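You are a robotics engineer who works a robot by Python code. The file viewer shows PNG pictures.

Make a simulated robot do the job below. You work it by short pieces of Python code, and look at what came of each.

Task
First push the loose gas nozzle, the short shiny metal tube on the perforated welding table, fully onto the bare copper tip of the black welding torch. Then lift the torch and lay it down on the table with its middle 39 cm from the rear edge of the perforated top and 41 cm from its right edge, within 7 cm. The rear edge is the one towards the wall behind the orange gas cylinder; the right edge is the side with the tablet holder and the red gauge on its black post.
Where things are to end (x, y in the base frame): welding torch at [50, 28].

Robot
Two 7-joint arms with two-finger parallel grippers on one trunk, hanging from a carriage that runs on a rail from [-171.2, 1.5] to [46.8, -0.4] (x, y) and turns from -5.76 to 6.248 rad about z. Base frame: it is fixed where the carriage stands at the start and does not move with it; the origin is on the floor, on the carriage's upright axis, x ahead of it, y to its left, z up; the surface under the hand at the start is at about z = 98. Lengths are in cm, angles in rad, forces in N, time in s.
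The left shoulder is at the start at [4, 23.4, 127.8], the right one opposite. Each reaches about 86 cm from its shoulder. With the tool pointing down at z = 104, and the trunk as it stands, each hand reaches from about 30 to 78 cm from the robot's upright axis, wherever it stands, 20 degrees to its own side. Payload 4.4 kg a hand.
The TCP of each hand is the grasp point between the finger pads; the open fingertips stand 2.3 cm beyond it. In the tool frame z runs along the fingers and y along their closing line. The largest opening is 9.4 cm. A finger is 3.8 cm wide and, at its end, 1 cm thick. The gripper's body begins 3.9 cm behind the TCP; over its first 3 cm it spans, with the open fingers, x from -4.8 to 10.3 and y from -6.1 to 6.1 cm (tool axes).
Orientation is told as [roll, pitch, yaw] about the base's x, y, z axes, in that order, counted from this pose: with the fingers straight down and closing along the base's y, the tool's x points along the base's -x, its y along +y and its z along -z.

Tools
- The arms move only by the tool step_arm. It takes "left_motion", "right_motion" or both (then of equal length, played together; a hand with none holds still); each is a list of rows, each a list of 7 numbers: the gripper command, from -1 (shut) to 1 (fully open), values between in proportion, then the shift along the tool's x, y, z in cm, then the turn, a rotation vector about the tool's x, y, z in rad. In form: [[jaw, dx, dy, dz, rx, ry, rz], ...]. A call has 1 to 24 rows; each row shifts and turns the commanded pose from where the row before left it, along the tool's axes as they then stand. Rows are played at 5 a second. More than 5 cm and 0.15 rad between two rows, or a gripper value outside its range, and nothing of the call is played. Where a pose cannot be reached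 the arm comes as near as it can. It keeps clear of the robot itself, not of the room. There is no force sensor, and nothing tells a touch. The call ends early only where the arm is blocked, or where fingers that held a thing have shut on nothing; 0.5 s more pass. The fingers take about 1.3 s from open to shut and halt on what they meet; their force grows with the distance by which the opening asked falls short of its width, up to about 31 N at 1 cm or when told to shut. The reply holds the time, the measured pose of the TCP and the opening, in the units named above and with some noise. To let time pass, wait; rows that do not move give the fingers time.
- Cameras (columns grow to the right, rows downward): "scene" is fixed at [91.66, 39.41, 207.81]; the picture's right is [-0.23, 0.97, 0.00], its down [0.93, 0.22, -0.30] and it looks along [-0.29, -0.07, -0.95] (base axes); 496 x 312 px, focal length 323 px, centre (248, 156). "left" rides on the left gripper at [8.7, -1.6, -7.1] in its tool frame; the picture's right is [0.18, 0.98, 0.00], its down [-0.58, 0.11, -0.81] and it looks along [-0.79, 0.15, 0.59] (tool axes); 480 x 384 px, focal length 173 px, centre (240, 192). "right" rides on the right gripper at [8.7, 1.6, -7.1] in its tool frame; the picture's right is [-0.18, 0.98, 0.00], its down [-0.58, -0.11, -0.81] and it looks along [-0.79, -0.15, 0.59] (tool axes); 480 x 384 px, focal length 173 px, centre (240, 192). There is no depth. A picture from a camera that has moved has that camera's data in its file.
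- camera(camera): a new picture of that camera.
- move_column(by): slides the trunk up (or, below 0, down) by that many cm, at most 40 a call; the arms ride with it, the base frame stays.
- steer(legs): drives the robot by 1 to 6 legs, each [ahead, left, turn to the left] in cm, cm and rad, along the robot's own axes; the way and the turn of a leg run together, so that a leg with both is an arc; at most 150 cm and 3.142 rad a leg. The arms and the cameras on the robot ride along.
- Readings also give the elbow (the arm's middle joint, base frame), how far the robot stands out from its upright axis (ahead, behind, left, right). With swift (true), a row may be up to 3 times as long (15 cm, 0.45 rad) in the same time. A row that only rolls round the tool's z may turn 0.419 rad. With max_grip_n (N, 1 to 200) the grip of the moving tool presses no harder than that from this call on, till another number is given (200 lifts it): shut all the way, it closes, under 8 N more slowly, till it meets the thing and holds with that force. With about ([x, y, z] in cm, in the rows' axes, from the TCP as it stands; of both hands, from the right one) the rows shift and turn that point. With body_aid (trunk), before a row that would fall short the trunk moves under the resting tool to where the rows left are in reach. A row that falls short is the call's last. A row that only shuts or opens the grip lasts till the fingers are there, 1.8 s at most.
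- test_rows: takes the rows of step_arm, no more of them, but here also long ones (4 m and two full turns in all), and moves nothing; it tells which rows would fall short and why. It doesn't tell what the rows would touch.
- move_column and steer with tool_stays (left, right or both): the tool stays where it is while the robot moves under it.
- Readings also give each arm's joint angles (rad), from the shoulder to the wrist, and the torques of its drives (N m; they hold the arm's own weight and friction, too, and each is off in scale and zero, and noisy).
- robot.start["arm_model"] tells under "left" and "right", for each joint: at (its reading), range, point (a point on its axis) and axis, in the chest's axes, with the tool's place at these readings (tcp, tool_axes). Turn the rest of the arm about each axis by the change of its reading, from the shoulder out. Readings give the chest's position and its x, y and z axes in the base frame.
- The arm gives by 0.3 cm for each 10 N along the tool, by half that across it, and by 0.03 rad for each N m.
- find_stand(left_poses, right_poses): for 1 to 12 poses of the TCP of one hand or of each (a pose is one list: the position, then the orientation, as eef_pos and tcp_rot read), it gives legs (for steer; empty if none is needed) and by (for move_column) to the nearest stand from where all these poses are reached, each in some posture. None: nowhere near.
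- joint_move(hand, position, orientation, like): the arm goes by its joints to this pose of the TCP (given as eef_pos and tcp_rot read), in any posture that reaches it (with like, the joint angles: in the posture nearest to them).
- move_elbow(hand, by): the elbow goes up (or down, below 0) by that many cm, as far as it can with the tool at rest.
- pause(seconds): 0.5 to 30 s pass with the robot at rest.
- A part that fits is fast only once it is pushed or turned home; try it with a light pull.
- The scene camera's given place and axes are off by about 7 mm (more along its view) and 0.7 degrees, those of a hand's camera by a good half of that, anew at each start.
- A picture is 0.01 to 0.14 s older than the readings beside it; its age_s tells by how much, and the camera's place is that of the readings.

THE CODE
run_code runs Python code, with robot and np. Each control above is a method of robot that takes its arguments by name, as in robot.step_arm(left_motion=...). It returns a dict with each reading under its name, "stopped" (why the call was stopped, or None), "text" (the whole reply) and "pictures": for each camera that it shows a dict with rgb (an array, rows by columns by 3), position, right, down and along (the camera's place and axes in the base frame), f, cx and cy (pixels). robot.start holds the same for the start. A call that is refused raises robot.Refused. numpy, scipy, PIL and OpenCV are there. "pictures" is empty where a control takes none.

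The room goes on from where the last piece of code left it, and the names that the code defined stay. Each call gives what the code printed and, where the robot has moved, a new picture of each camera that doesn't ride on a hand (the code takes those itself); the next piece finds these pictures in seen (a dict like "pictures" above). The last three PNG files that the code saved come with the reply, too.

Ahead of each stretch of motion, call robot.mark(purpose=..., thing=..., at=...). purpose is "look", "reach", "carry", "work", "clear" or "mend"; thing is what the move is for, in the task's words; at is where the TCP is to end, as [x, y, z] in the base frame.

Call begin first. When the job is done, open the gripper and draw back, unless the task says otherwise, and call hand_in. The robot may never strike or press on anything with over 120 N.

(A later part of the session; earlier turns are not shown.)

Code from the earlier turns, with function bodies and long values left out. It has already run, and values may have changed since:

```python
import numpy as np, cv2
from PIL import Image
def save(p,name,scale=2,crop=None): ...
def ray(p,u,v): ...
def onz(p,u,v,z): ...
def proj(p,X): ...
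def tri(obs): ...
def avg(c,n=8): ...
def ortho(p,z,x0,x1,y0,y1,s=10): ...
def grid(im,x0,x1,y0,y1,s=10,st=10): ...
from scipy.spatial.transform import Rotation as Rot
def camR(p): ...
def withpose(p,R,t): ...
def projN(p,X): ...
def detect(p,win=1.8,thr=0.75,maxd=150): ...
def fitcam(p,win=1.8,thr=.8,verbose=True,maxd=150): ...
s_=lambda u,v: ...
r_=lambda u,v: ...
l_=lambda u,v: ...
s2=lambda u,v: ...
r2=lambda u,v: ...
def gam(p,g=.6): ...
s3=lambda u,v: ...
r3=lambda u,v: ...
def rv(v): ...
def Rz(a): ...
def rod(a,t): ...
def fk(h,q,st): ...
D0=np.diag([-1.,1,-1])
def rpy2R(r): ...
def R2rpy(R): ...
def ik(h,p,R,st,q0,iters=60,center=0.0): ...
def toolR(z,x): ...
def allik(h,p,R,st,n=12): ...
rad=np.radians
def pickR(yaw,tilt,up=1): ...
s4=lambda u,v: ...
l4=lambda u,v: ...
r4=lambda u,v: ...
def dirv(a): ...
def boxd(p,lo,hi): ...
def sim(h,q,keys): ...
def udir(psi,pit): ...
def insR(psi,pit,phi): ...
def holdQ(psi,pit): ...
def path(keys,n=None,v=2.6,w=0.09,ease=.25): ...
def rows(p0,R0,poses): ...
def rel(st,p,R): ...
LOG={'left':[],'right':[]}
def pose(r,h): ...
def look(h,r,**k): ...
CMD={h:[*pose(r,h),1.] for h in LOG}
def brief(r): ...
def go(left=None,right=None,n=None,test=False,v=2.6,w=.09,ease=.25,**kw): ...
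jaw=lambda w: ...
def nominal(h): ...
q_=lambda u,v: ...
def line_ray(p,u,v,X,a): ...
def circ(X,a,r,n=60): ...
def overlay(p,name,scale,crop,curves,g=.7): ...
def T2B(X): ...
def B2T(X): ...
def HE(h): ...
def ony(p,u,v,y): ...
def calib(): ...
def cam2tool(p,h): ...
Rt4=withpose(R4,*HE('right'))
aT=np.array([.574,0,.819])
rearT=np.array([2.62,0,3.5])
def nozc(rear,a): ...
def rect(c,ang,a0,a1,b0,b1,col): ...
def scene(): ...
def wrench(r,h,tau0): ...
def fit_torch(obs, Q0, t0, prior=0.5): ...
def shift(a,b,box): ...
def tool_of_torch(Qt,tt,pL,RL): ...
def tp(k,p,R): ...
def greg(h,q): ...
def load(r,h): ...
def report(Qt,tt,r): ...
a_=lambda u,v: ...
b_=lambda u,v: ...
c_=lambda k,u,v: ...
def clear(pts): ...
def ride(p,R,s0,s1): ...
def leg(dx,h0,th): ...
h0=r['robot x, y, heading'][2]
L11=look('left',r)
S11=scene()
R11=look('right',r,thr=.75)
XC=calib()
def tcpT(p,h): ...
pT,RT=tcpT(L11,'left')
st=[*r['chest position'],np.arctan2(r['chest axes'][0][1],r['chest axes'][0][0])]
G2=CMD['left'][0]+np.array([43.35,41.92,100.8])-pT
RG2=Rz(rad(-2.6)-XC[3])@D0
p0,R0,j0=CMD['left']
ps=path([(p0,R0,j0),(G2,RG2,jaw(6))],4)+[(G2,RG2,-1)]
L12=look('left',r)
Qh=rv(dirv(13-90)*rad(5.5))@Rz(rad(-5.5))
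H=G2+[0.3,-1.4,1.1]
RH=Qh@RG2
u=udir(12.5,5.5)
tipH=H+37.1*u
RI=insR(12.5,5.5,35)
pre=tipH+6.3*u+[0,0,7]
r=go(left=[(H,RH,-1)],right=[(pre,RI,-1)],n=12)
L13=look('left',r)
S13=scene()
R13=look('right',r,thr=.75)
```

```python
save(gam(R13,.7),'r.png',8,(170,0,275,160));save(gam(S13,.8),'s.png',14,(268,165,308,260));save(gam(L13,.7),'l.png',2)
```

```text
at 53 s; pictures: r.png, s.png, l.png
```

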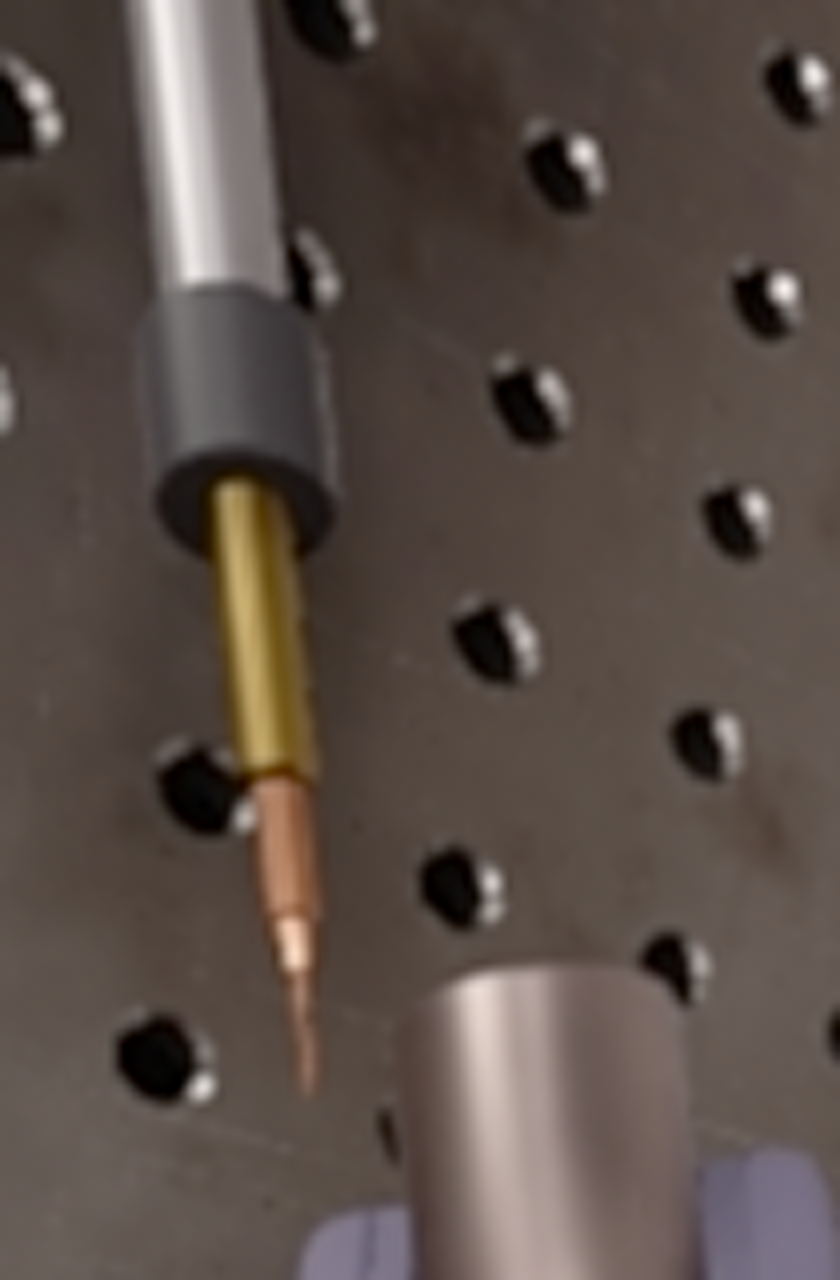

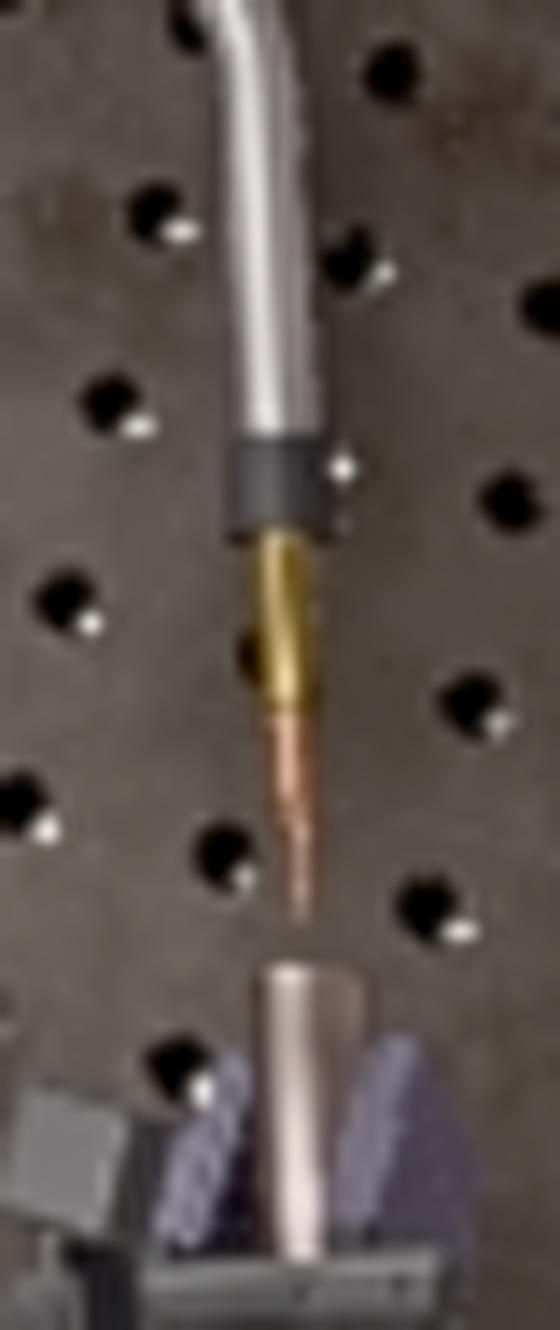

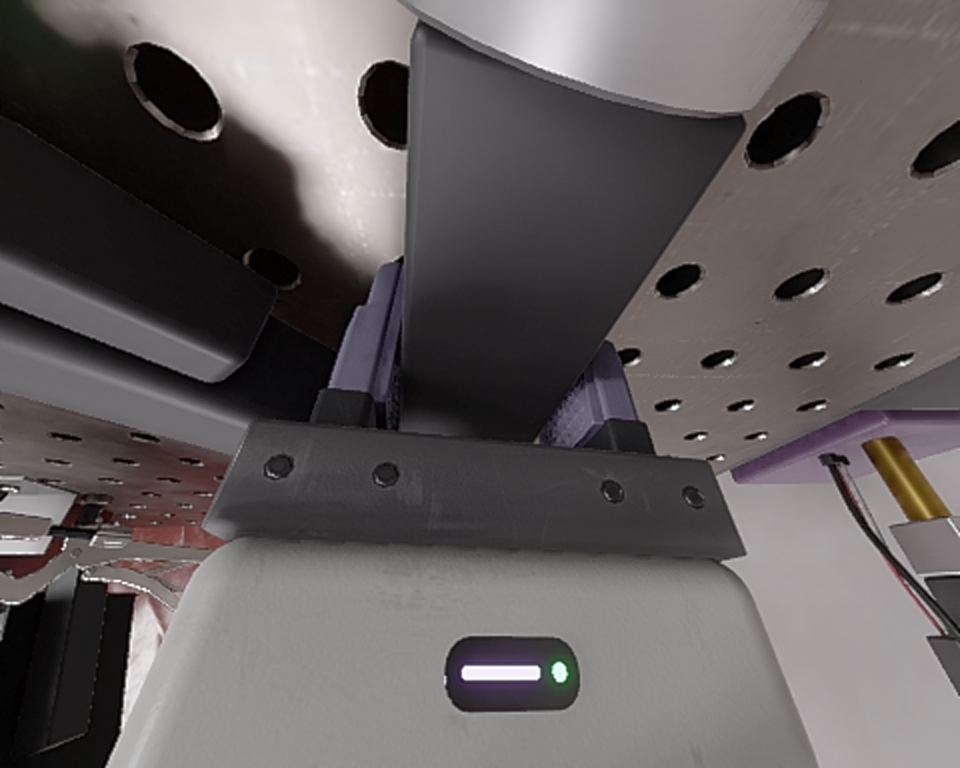

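```python
a_=lambda u,v:(S13,268+u/14,165+v/14);b_=lambda u,v:(R13,170+u/8,v/8)
def plane(obs):
    ds=np.array([ray(*o)[1] for o in obs]);n=np.linalg.svd(ds)[2][-1];return n,obs[0][0]['position']
def hit(o,pl):
    oo,d=ray(*o);return oo+d*((pl[1]-oo)@pl[0])/(d@pl[0])
plS=plane([a_(265,150),a_(279,400),a_(286,545),a_(293,700),a_(301,915)])
pts=[hit(b_(*uv),plS) for uv in [(196,10),(222,270),(247,507),(279,785),(292,918),(297,968),(309,1100)]]
for p in pts:print(p,np.linalg.norm(p-pts[2]).round(2))
u=pts[-1]-pts[0];u/=np.linalg.norm(u);print(np.degrees(np.arctan2(u[1],u[0])),np.degrees(np.arcsin(u[2])))
print(tri([a_(301,922),b_(309,1100)]),tri([a_(285,535),b_(247,507)]),tri([a_(293,710),b_(279,785)]))
for nm,e in dict(collar=[(150,470),(337,470)],brass=[(222,640),(305,640)],cu=[(256,850),(316,850)]).items(): print(nm,[round(line_ray(*b_(*uv),pts[2],u)[0],3) for uv in e])
rearC=camR(Rt4).T@(rearT-.08*aT+[0,.03,0]-Rt4['position']);aC=camR(Rt4).T@aT
def noz(p): return camR(p)@rearC+p['position'],camR(p)@aC
print('nozzle',noz(R13))
def tipc(c,u): return [(circ(c+u*h,u,r_),(0,255,255)) for h,r_ in [(-2.7,1.2),(0,1.2),(0,.5),(4.2,.5),(6.1,.33)]]+[(np.array([c+6*u,c+8.5*u]),(0,255,255))]
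overlay(R13,'r.png',6,(170,0,285,230),nozc(*noz(R13))+tipc(pts[2],u));overlay(S13,'s.png',14,(268,165,308,260),nozc(*noz(R13))+tipc(pts[2],u))
```

```text
[ 64.06   45.67  102.532] 7.17
[ 67.619  46.592 102.543] 3.5
[ 71.006  47.454 102.665] 0.0
[ 75.135  48.475 103.035] 4.27
[ 77.021  48.967 103.018] 6.21
[ 77.741  49.153 103.022] 6.96
[ 79.625  49.654 102.928] 8.9
14.357301409075115 1.413823922875487
(array([ 79.71,  49.6 , 103.17]), [array([-0., -0.]), array([0., 0.])]) (array([ 71.09,  47.46, 102.78]), [array([-0.1, -0. ]), array([0.1, 0.1])]) (array([ 75.04,  48.49, 102.86]), [array([0., 0.]), array([-0.1, -0.1])])
collar [np.float64(1.366), np.float64(-1.403)]
brass [np.float64(0.576), np.float64(-0.662)]
cu [np.float64(0.397), np.float64(-0.503)]
nozzle (array([ 81.882,  49.142, 112.935]), array([-0.97 , -0.227, -0.094]))
at 53 s; pictures: r.png, s.png
```

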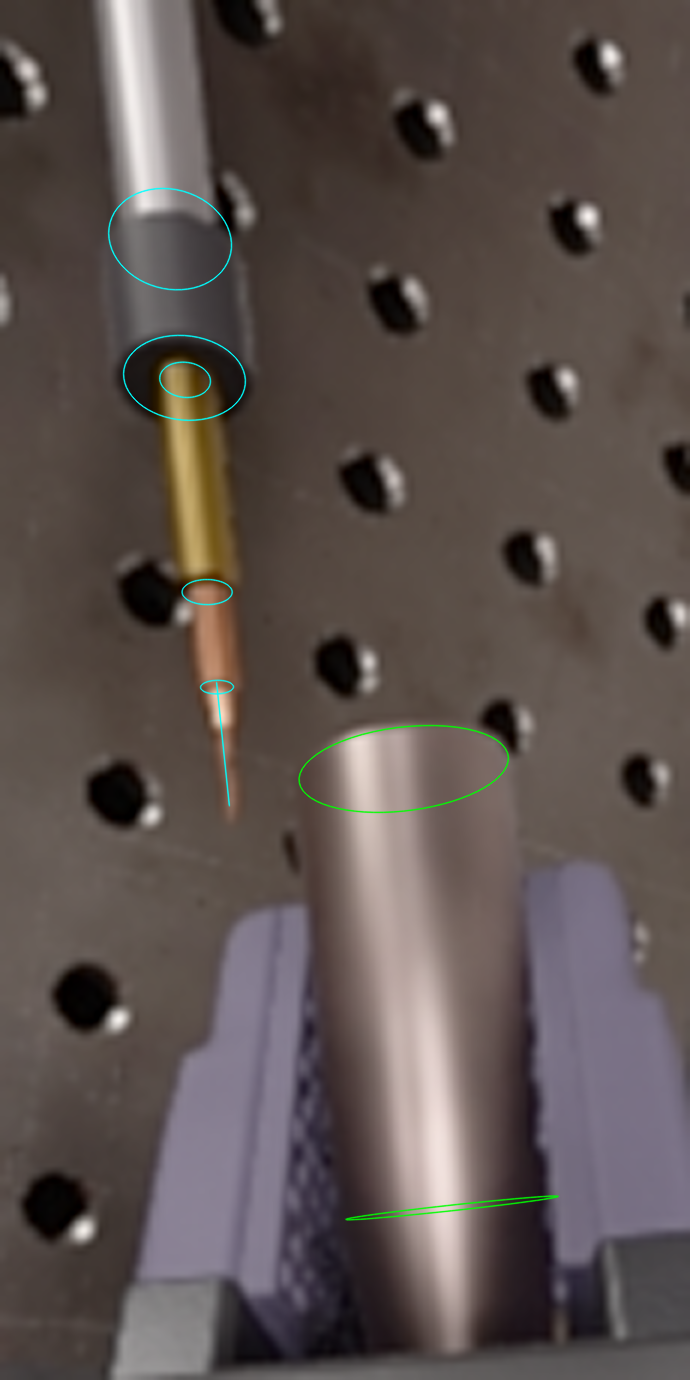

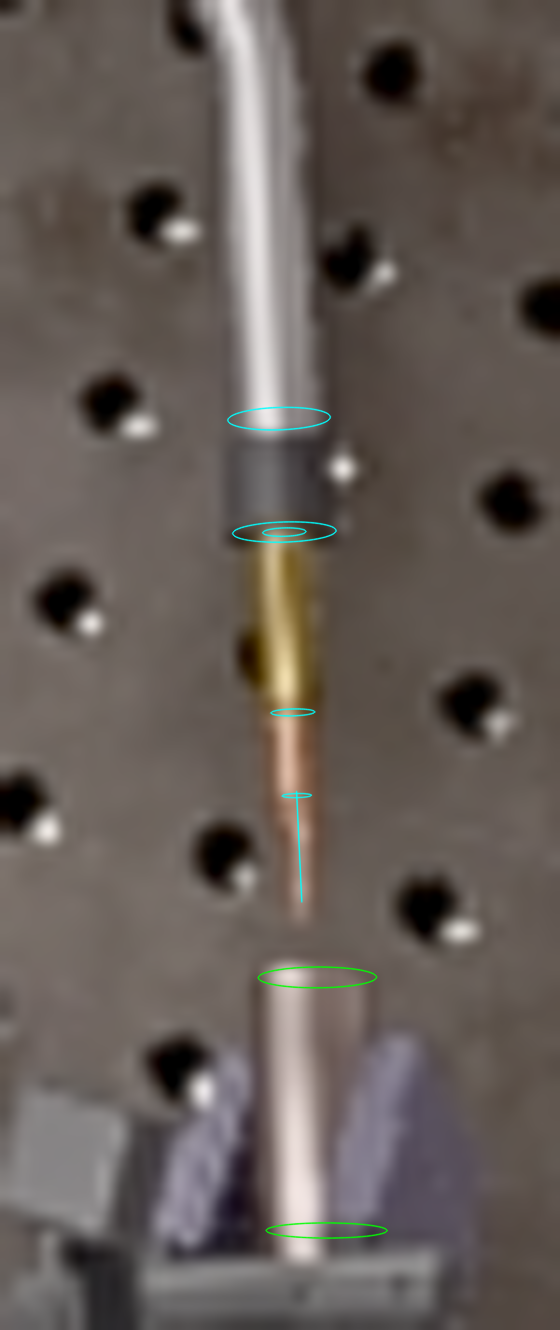

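```python
COL=np.array([71.05,47.46,102.75]);U=udir(14.3,1.7)
Rh,th=HE('right');rearTool=Rh@rearC+th;aTool=Rh@aC;print(rearTool,aTool)
cT=np.cross([0,1,0],aTool);cT/=np.linalg.norm(cT);print(cT)
rearTool=rearTool+0.1*cT
def nozpose(COL,U,s,phi=33):
    psi=np.degrees(np.arctan2(U[1],U[0]));pit=np.degrees(np.arcsin(U[2]))
    c=np.cos(rad(phi))*udir(psi,pit+90)+np.sin(rad(phi))*dirv(psi-90)
    R=np.stack([-U,c,np.cross(-U,c)],1)@np.stack([aTool,cT,np.cross(aTool,cT)],1).T
    R=Rot.from_matrix(R).as_matrix()
    return COL+s*U-R@rearTool,R
pT,RT=tcpT(R13,'right');pB,RB=pose(r,'right');QB=RB@RT.T
def toB(p,R): return pB+QB@(p-pT),QB@R
k1=toB(*nozpose(COL,U,10.3));k2=toB(*nozpose(COL,U,7.7));print(k1[0],k2[0])
sim('right',r['right_joint angles'],[('s',*pose(r,'right'),st),('pre',*k1,st),('preins',*k2,st)])
CMD['right'][0],CMD['right'][1]=pB,RB
robot.mark(purpose="carry",thing="gas nozzle, to the copper tip of the welding torch",at=k2[0].tolist())
r=go(right=[(*k1,-1),(*k2,-1)],n=12,ease=.35)
print(load(r,'left'),load(r,'right'))
S14=scene();R14=look('right',r,thr=.72)
print(noz(R14),COL+7.7*U)
save(gam(R14,.7),'r.png',8,(180,0,285,170));save(gam(S14,.8),'s.png',16,(268,180,308,255))
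overlay(R14,'r2.png',5,(170,0,285,230),nozc(*noz(R14))+tipc(COL,U))
```

```text
[2.758 0.002 3.296] [0.575 0.    0.818]
[ 0.818  0.    -0.575]
[ 84.914  50.974 102.632] [ 82.39   50.357 102.551]
right pre q [ 1.05  0.83 -1.3   0.77 -0.69  1.49 -2.59] err 0.000 marg 0.41 elb [ 89.  20. 122.] wr [ 99.  49. 111.] clr [15.1  9.9 13.6]
right preins q [ 1.03  0.87 -1.3   0.93 -0.69  1.39 -2.54] err 0.000 marg 0.41 elb [ 90.  19. 122.] wr [ 96.  49. 111.] clr [17.   9.9 13.2]
stopped: None t 56.1 chest [35.57, -0.41, 134.73]
left [43.45, 40.43, 101.6] [0.051, -0.074, -0.131] w 4.86 elb [10.24, 43.52, 124.94] 
   q [1.312, 0.305, -1.772, 1.868, 1.189, -1.316, 0.089] tau [24.86, -3.55, 15.55, 4.29, -0.11, 0.63, -0.21]
   err [-0.127 -0.245 -0.183] [0.017 0.013 0.024]
right [82.45, 50.4, 102.67] [0.816, 0.728, 0.881] w 2.36 elb [89.1, 18.57, 121.76] 
   q [1.021, 0.866, -1.272, 0.916, -0.714, 1.41, -2.529] tau [21.39, 9.02, 7.97, 2.12, 0.24, 0.25, 0.14]
   err [0.06  0.043 0.119] [ 0.001 -0.005  0.002]
[  0.147  -3.129 -16.134   0.74    0.335   0.646] [ 2.639  6.803 -3.444 -0.415  0.814  0.957]
23 med res 0.1 dpos [ 0.157 -0.327  0.875] drot deg [-0.333  0.093  0.52 ]
(array([ 78.506,  49.43 , 102.967]), array([-0.968, -0.25 , -0.036])) [ 78.508  49.361 102.978]
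at 56 s; pictures: scene, r.png, s.png, r2.png
```

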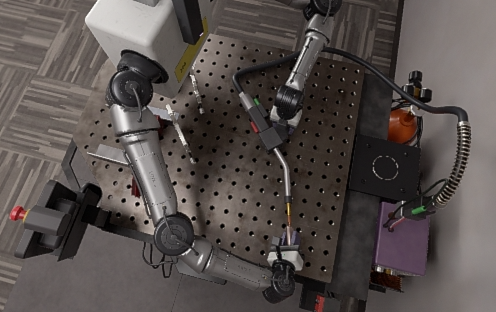

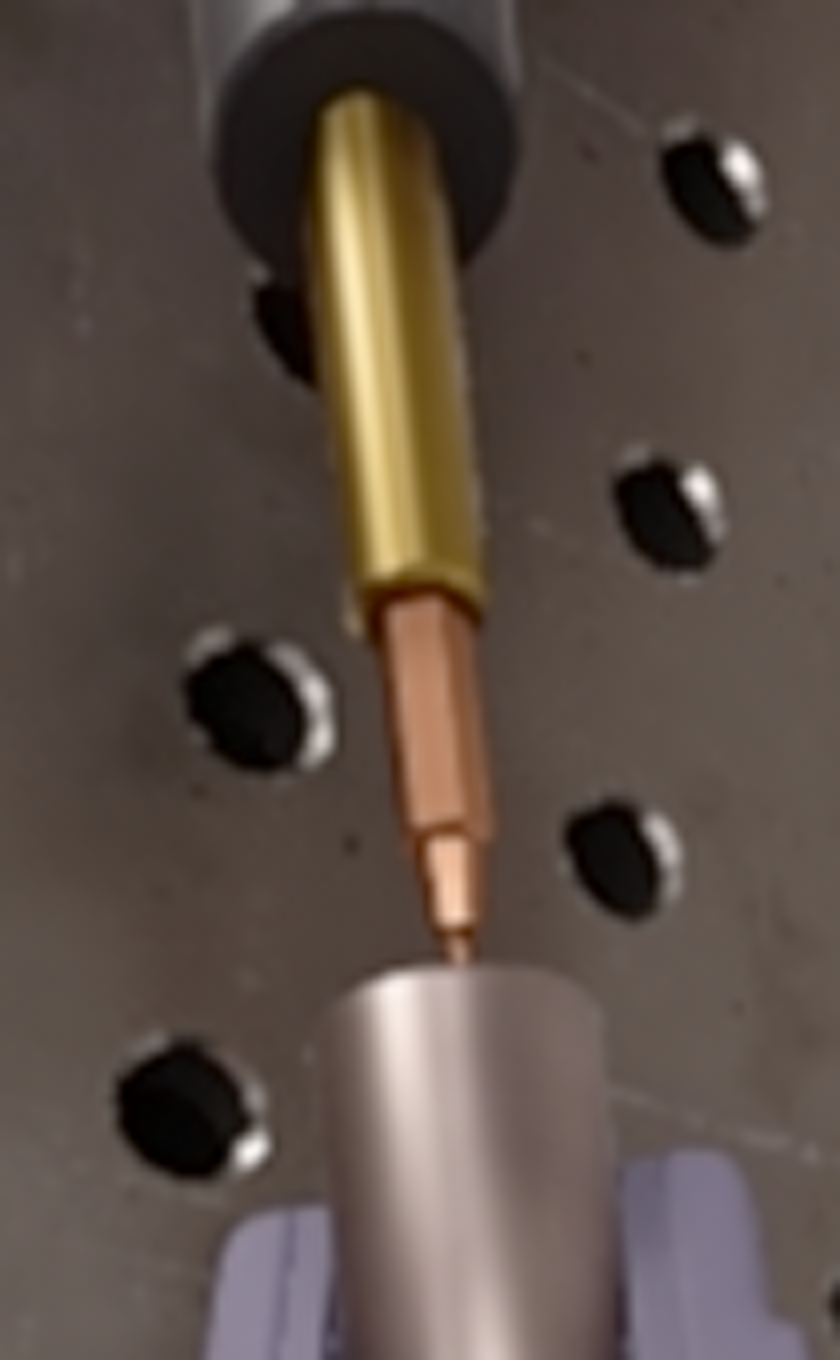

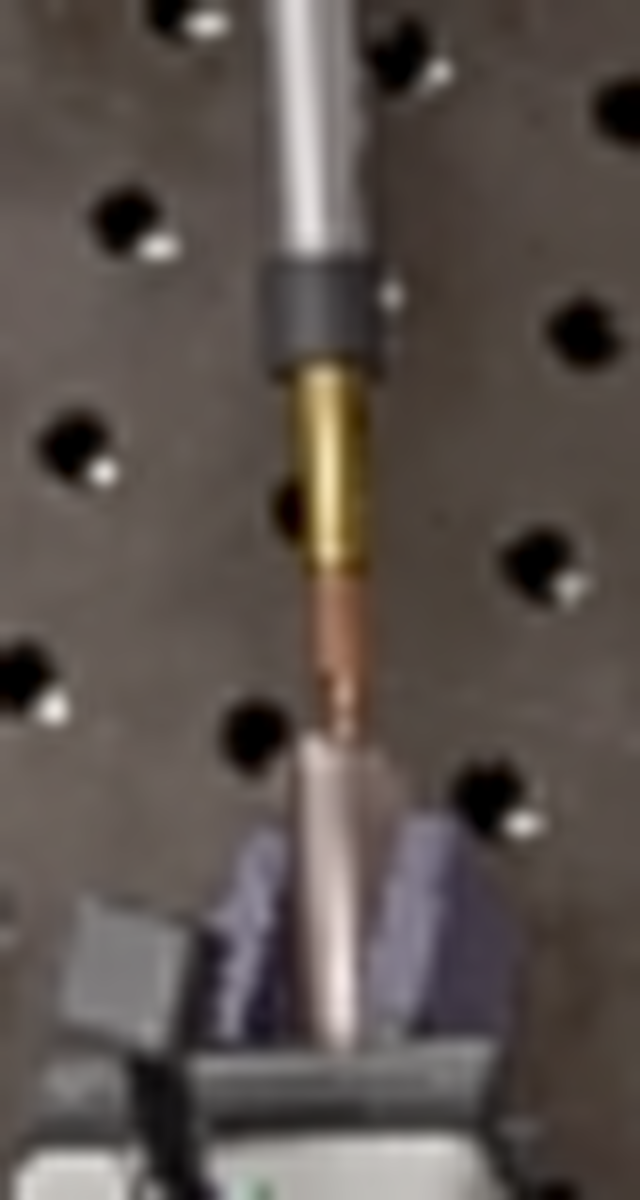

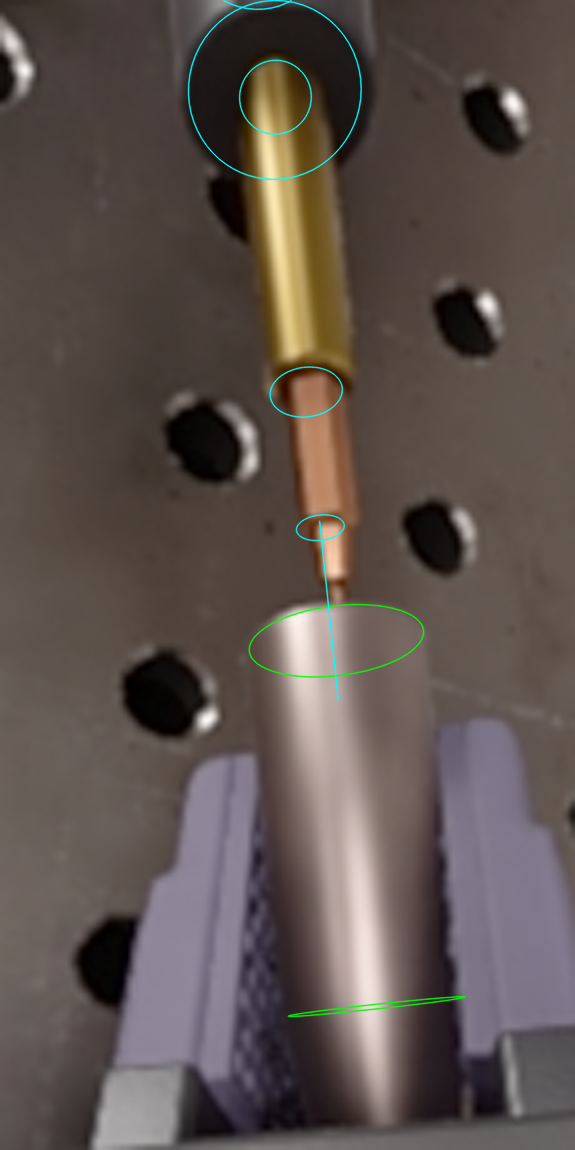

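```python
base={h:load(r,h) for h in CMD};pL0=pose(r,'left')[0];pR0=pose(r,'right')[0];UB=QB@U
def push(d,n):
    t=(np.arange(n)+.5)/n;v=np.minimum(1,np.minimum(t,1-t)/.3);v=v/v.sum()*d
    r=robot.step_arm(right_motion=[[-1,*[float(a) for a in aTool*x],0,0,0] for x in v])
    CMD['right'][0]=CMD['right'][0]+CMD['right'][1]@aTool*d
    brief(r)
    print('advance R %.2f L %.2f'%(-(pose(r,'right')[0]-pR0)@UB,-(pose(r,'left')[0]-pL0)@UB),'dload L',load(r,'left')-base['left'],'R',load(r,'right')-base['right'])
    return r
robot.mark(purpose="work",thing="gas nozzle, onto the copper tip",at=(CMD['right'][0]-7.7*UB).tolist())
r=push(4.3,8)
S15=scene();R15=look('right',r,thr=.72)
save(gam(R15,.7),'r.png',6,(180,0,285,230));save(gam(S15,.8),'s.png',12,(268,170,308,255))
```

```text
stopped: None t 57.9 chest [35.57, -0.27, 134.79]
left [43.46, 40.43, 101.6] [0.051, -0.074, -0.131] w 4.86 elb [10.24, 43.52, 124.94] 
   q [1.311, 0.304, -1.773, 1.868, 1.187, -1.314, 0.089] tau [24.94, -3.44, 15.58, 4.43, -0.07, 0.53, -0.25]
   err [-0.117 -0.245 -0.183] [0.017 0.013 0.024]
right [78.11, 49.29, 102.33] [0.816, 0.728, 0.881] w 2.36 elb [90.16, 16.95, 121.77] 
   q [0.997, 0.918, -1.306, 1.131, -0.705, 1.26, -2.456] tau [19.45, 8.87, 8.62, 2.08, 0.31, 0.28, 0.07]
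   err [-0.105 -0.046 -0.087] [ 0.001 -0.005  0.002]
advance R 4.49 L -0.01 dload L [ 0.571  0.142 -0.615  0.009 -0.032  0.041] R [-2.253 -1.649  2.312  0.042 -0.611 -0.347]
24 med res 0.1 dpos [ 0.05  -0.349  0.805] drot deg [-0.453  0.09   0.498]
at 58 s; pictures: scene, r.png, s.png
```

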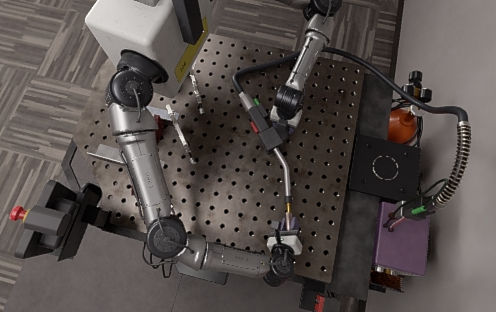

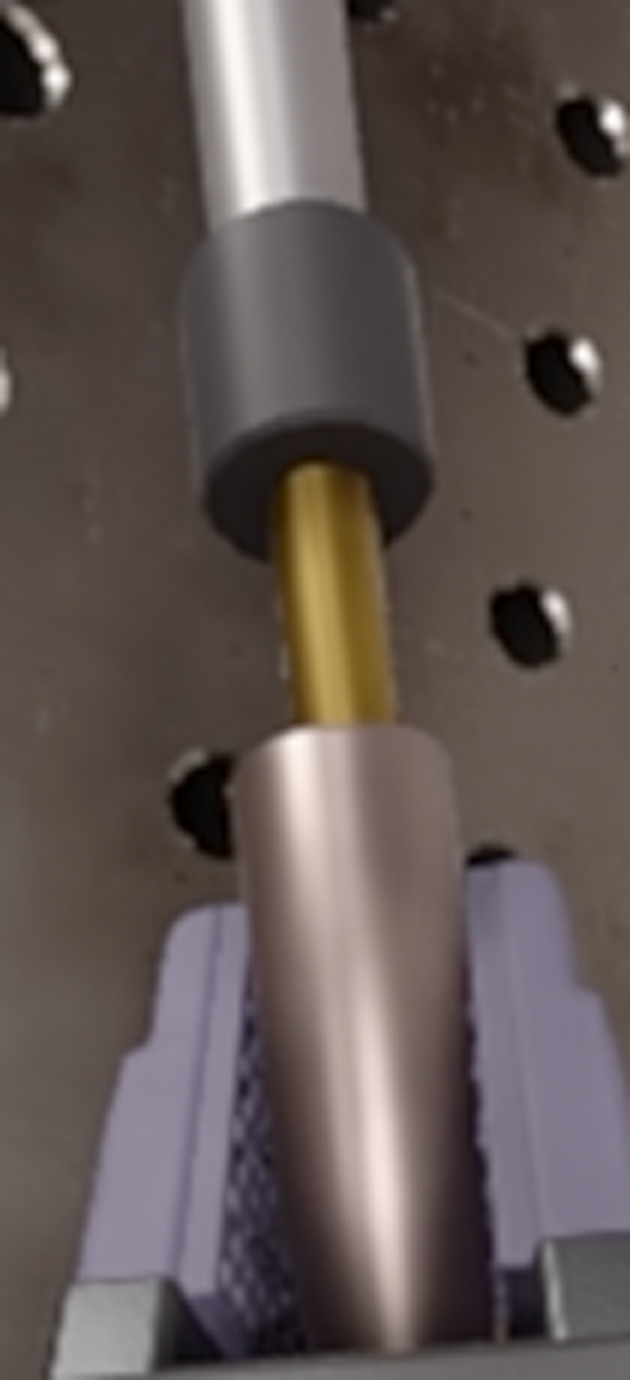

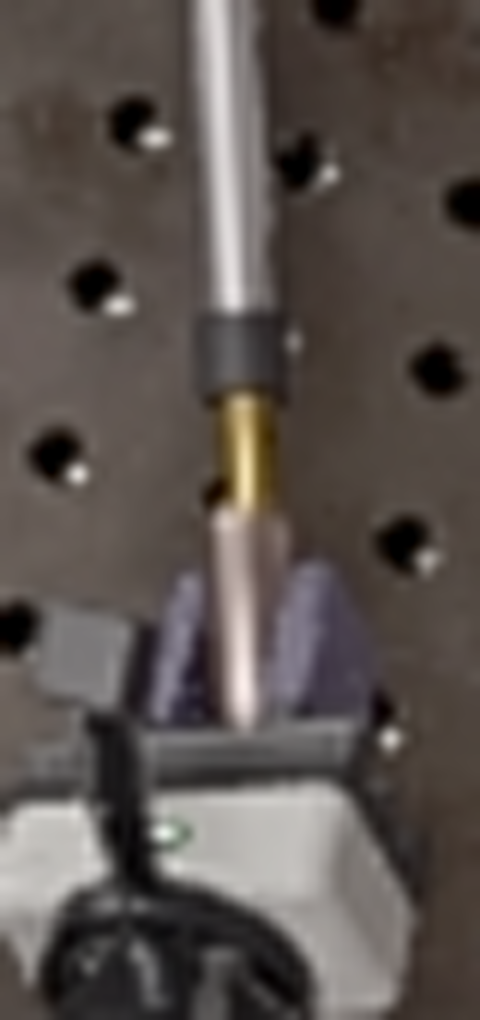

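```python
print((noz(R15)[0]-COL)@U)
robot.mark(purpose="work",thing="gas nozzle, pressed home on the copper tip",at=(CMD['right'][0]-4.0*UB).tolist())
r=push(4.0,10)
S16=scene();R16=look('right',r,thr=.72);L16=avg('left')
print((noz(R16)[0]-COL)@U,shift(L13,L16,(107,188)))
save(gam(R16,.7),'r.png',6,(180,0,285,230));save(gam(S16,.8),'s.png',12,(268,170,308,255));save(gam(L16,.7),'l.png',2)
```

```text
3.2868897238990167
stopped: None t 60.3 chest [35.57, -0.28, 134.79]
left [43.18, 40.24, 101.5] [0.049, -0.077, -0.145] w 4.86 elb [9.97, 43.64, 124.81] 
   q [1.311, 0.312, -1.775, 1.876, 1.187, -1.312, 0.08] tau [27.2, -5.85, 18.83, 2.64, -1.0, 2.04, 0.11]
   err [-0.397 -0.435 -0.283] [0.015 0.01  0.009]
right [74.95, 48.35, 102.43] [0.819, 0.729, 0.872] w 2.36 elb [90.9, 16.0, 121.63] 
   q [0.969, 0.942, -1.304, 1.269, -0.724, 1.154, -2.393] tau [17.05, 2.48, 7.51, 8.51, 0.65, 1.34, 0.13]
   err [ 0.62  -0.037  0.137] [ 0.002 -0.002 -0.009]
advance R 7.78 L 0.31 dload L [-10.285  -5.21   -0.809   0.193  -0.068  -0.308] R [12.865  7.    -1.088 -0.097  0.519  0.276]
25 med res 0.15 dpos [ 0.129 -0.366  0.845] drot deg [-0.505  0.162  0.422]
-0.091707440270985 [-0.075  0.221]
at 60 s; pictures: scene, r.png, s.png, l.png
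```

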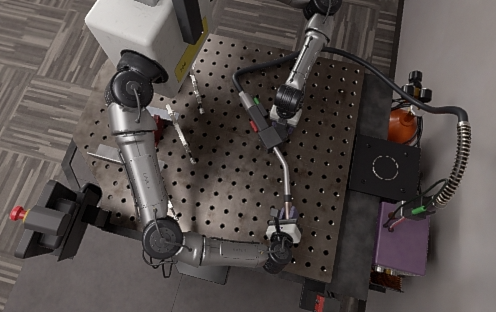

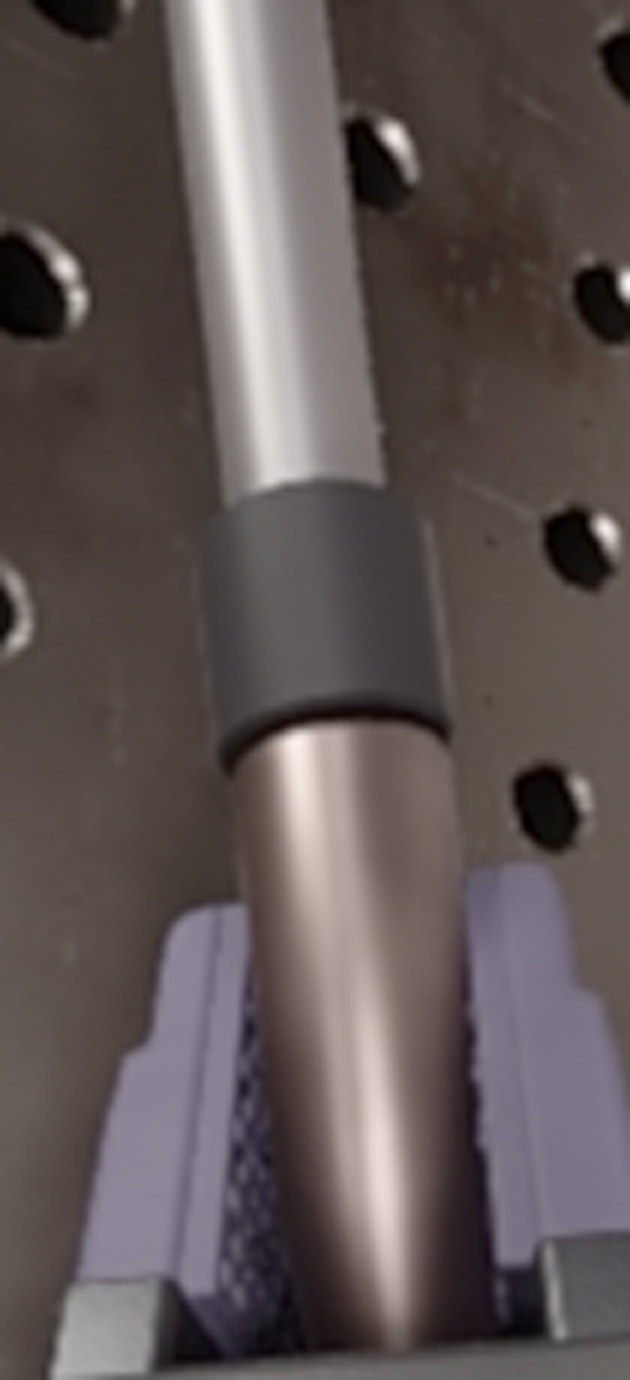

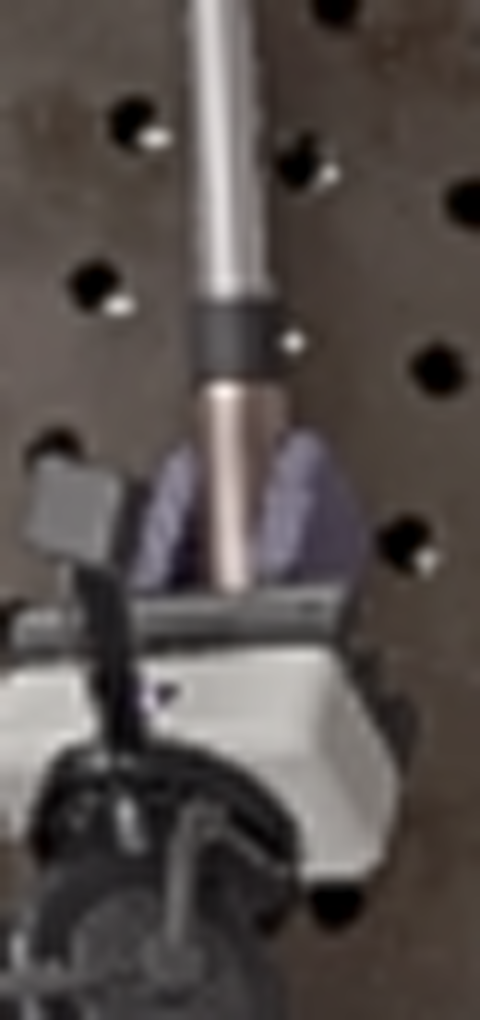

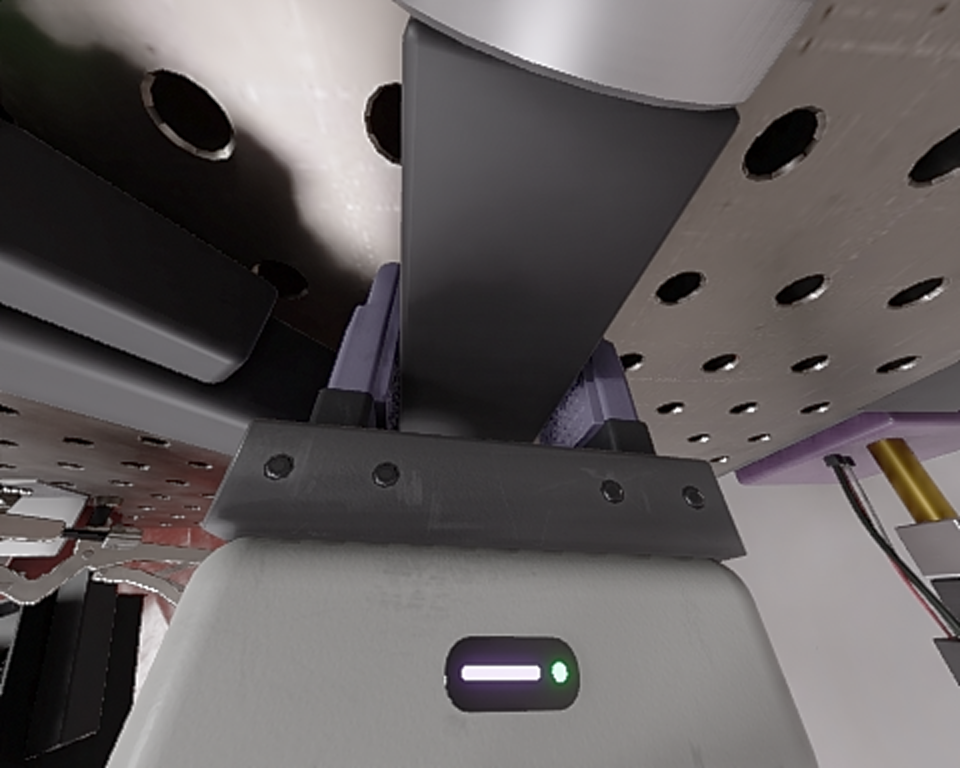

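```python
robot.mark(purpose="work",thing="gas nozzle, pressed home on the copper tip",at=(CMD['right'][0]-0.9*UB).tolist())
r=push(0.9,4)
S17=scene();R17=look('right',r,thr=.72);L17=avg('left')
print((noz(R17)[0]-COL)@U,shift(L13,L17,(107,188)))
def side(ps,name,crop,sc,g=.7):
    Image.fromarray(np.hstack([cv2.resize(np.ascontiguousarray(gam(p,g)['rgb'][crop[1]:crop[3],crop[0]:crop[2]]),None,fx=sc,fy=sc,interpolation=cv2.INTER_CUBIC) for p in ps])).save(name)
side([R16,R17],'r.png',(205,70,270,160),10);side([S16,S17],'s.png',(268,170,308,240),12);side([L16,L17],'l.png',(0,0,480,240),1.5)
```

```text
stopped: None t 61.5 chest [35.57, -0.26, 134.8]
left [42.98, 40.34, 101.57] [0.051, -0.075, -0.147] w 4.88 elb [10.03, 43.77, 124.74] 
   q [1.309, 0.319, -1.777, 1.883, 1.183, -1.309, 0.079] tau [27.96, -8.48, 21.22, 1.99, -1.44, 3.38, 0.21]
   err [-0.597 -0.335 -0.213] [0.017 0.012 0.008]
right [74.5, 48.44, 102.52] [0.814, 0.728, 0.873] w 2.36 elb [90.93, 15.75, 121.74] 
   q [0.969, 0.942, -1.304, 1.285, -0.733, 1.143, -2.381] tau [16.38, -4.37, 6.97, 12.36, 1.23, 2.13, 0.21]
   err [1.044 0.267 0.255] [-0.    -0.006 -0.004]
advance R 8.19 L 0.48 dload L [-19.18   -7.97   -0.56    0.469  -0.087  -0.385] R [22.489  4.083 -0.569  0.471  0.51  -0.526]
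25 med res 0.16 dpos [ 0.036 -0.371  0.8  ] drot deg [-0.46   0.213  0.543]
-0.5295707579517358 [0.029 0.429]
at 61 s; pictures: scene, r.png, s.png, l.png
```

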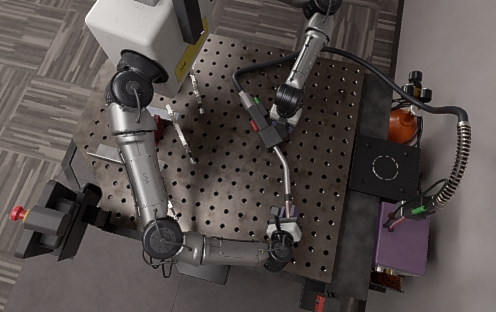

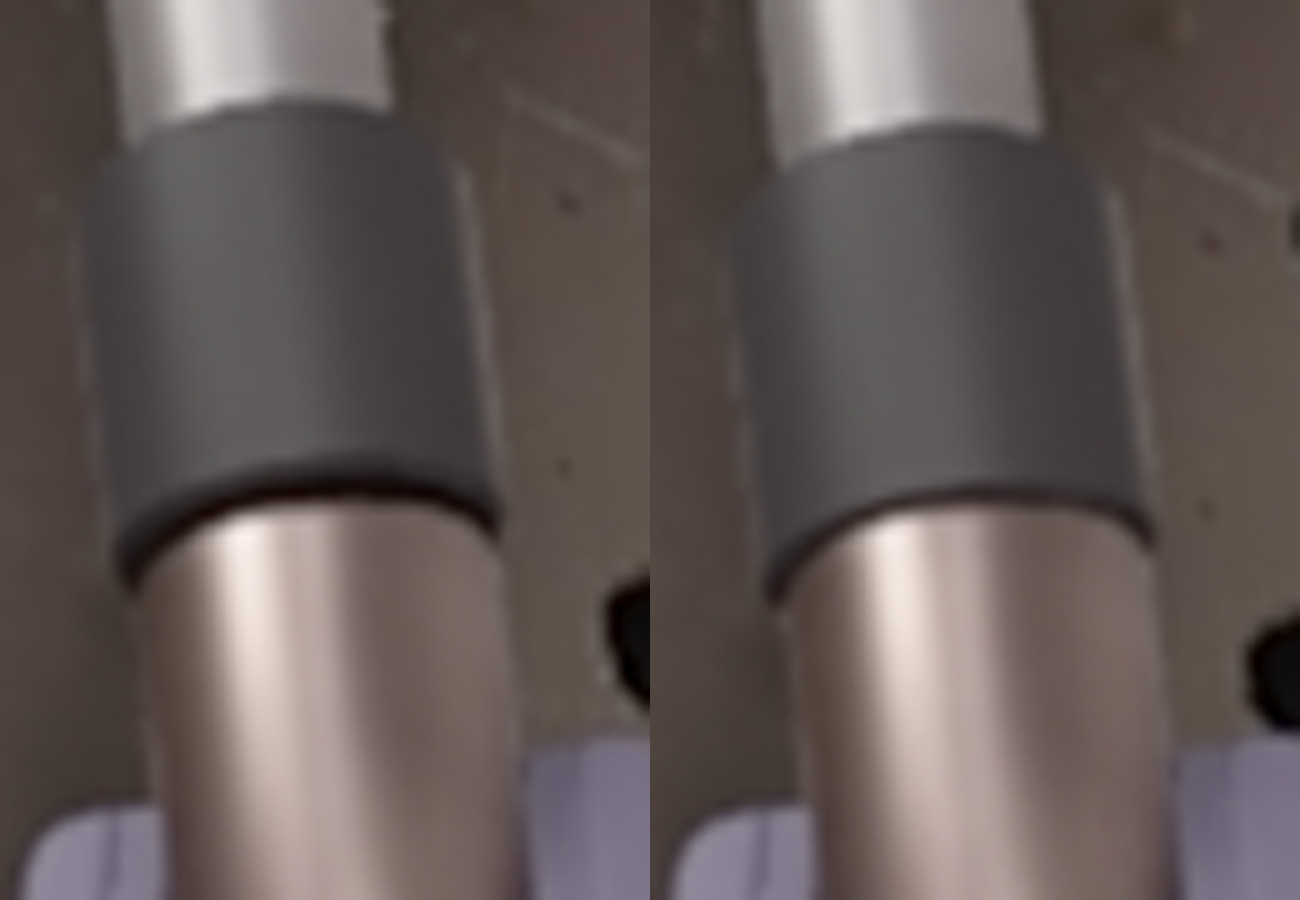

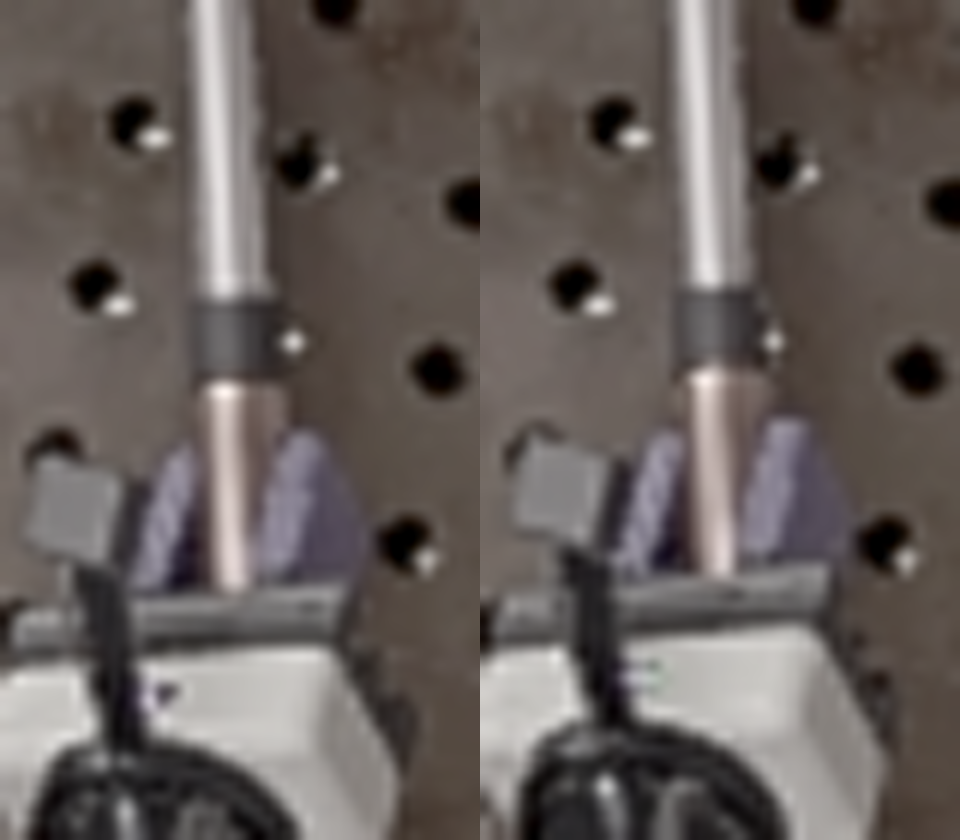

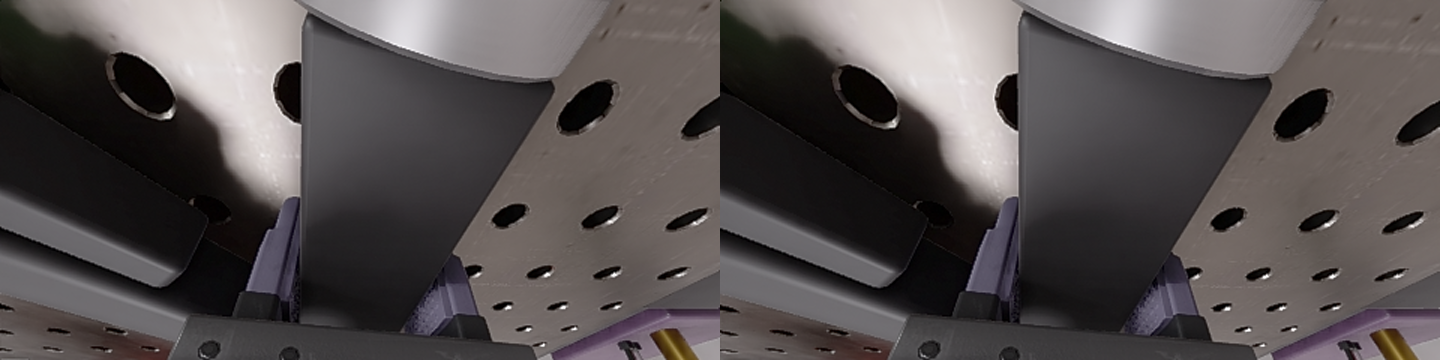

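```python
robot.mark(purpose="work",thing="gas nozzle, pressed home on the copper tip",at=(CMD['right'][0]-0.7*UB).tolist())
r=push(0.7,3)
S18=scene();R18=look('right',r,thr=.72);L18=avg('left')
print((noz(R18)[0]-COL)@U,shift(L13,L18,(107,188)))
def edges(p):
    g=p['rgbf'].mean(2)
    a=g[72:92,231:236].mean(1);d=-np.diff(a);k=d.argmax();e1=72+1+(np.arange(k-2,k+3)*d[k-2:k+3]).sum()/d[k-2:k+3].sum()
    a=g[112:132,235:240].mean(1);d=np.diff(a);k=d.argmax();e2=112+1+(np.arange(k-1,k+2)*d[k-1:k+2]).sum()/d[k-1:k+2].sum()
    return round(e1,2),round(e2,2),round(e2-e1,2)
print([edges(p) for p in (R16,R17,R18)])
side([R17,R18],'r.png',(205,70,270,160),10);side([L17,L18],'l.png',(0,0,480,240),1.5)
```

```text
stopped: None t 62.3 chest [35.58, -0.27, 134.8]
left [42.69, 40.2, 101.44] [0.049, -0.079, -0.153] w 4.88 elb [9.58, 43.42, 124.89] 
   q [1.309, 0.326, -1.778, 1.89, 1.182, -1.307, 0.072] tau [28.44, -10.74, 23.34, 0.67, -2.13, 4.6, 0.46]
   err [-0.887 -0.475 -0.343] [0.015 0.008 0.001]
right [74.31, 48.2, 102.59] [0.811, 0.728, 0.866] w 2.37 elb [90.63, 15.67, 122.07] 
   q [0.967, 0.949, -1.304, 1.304, -0.738, 1.129, -2.37] tau [14.02, -9.2, 6.36, 17.59, 1.73, 2.99, 0.16]
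   err [1.533 0.193 0.347] [-0.002 -0.008 -0.009]
advance R 8.43 L 0.80 dload L [-28.541 -11.451   1.255   0.545  -0.202  -0.634] R [35.17  13.299 -3.87   0.035  1.311  0.29 ]
25 med res 0.11 dpos [ 0.066 -0.434  0.892] drot deg [-0.455  0.13   0.446]
-0.7945802550800497 [-0.     0.603]
[(np.float64(79.63), np.float64(120.81), np.float64(41.18)), (np.float64(82.25), np.float64(120.96), np.float64(38.71)), (np.float64(82.6), np.float64(121.21), np.float64(38.61))]
at 62 s; pictures: scene, r.png, l.png
```

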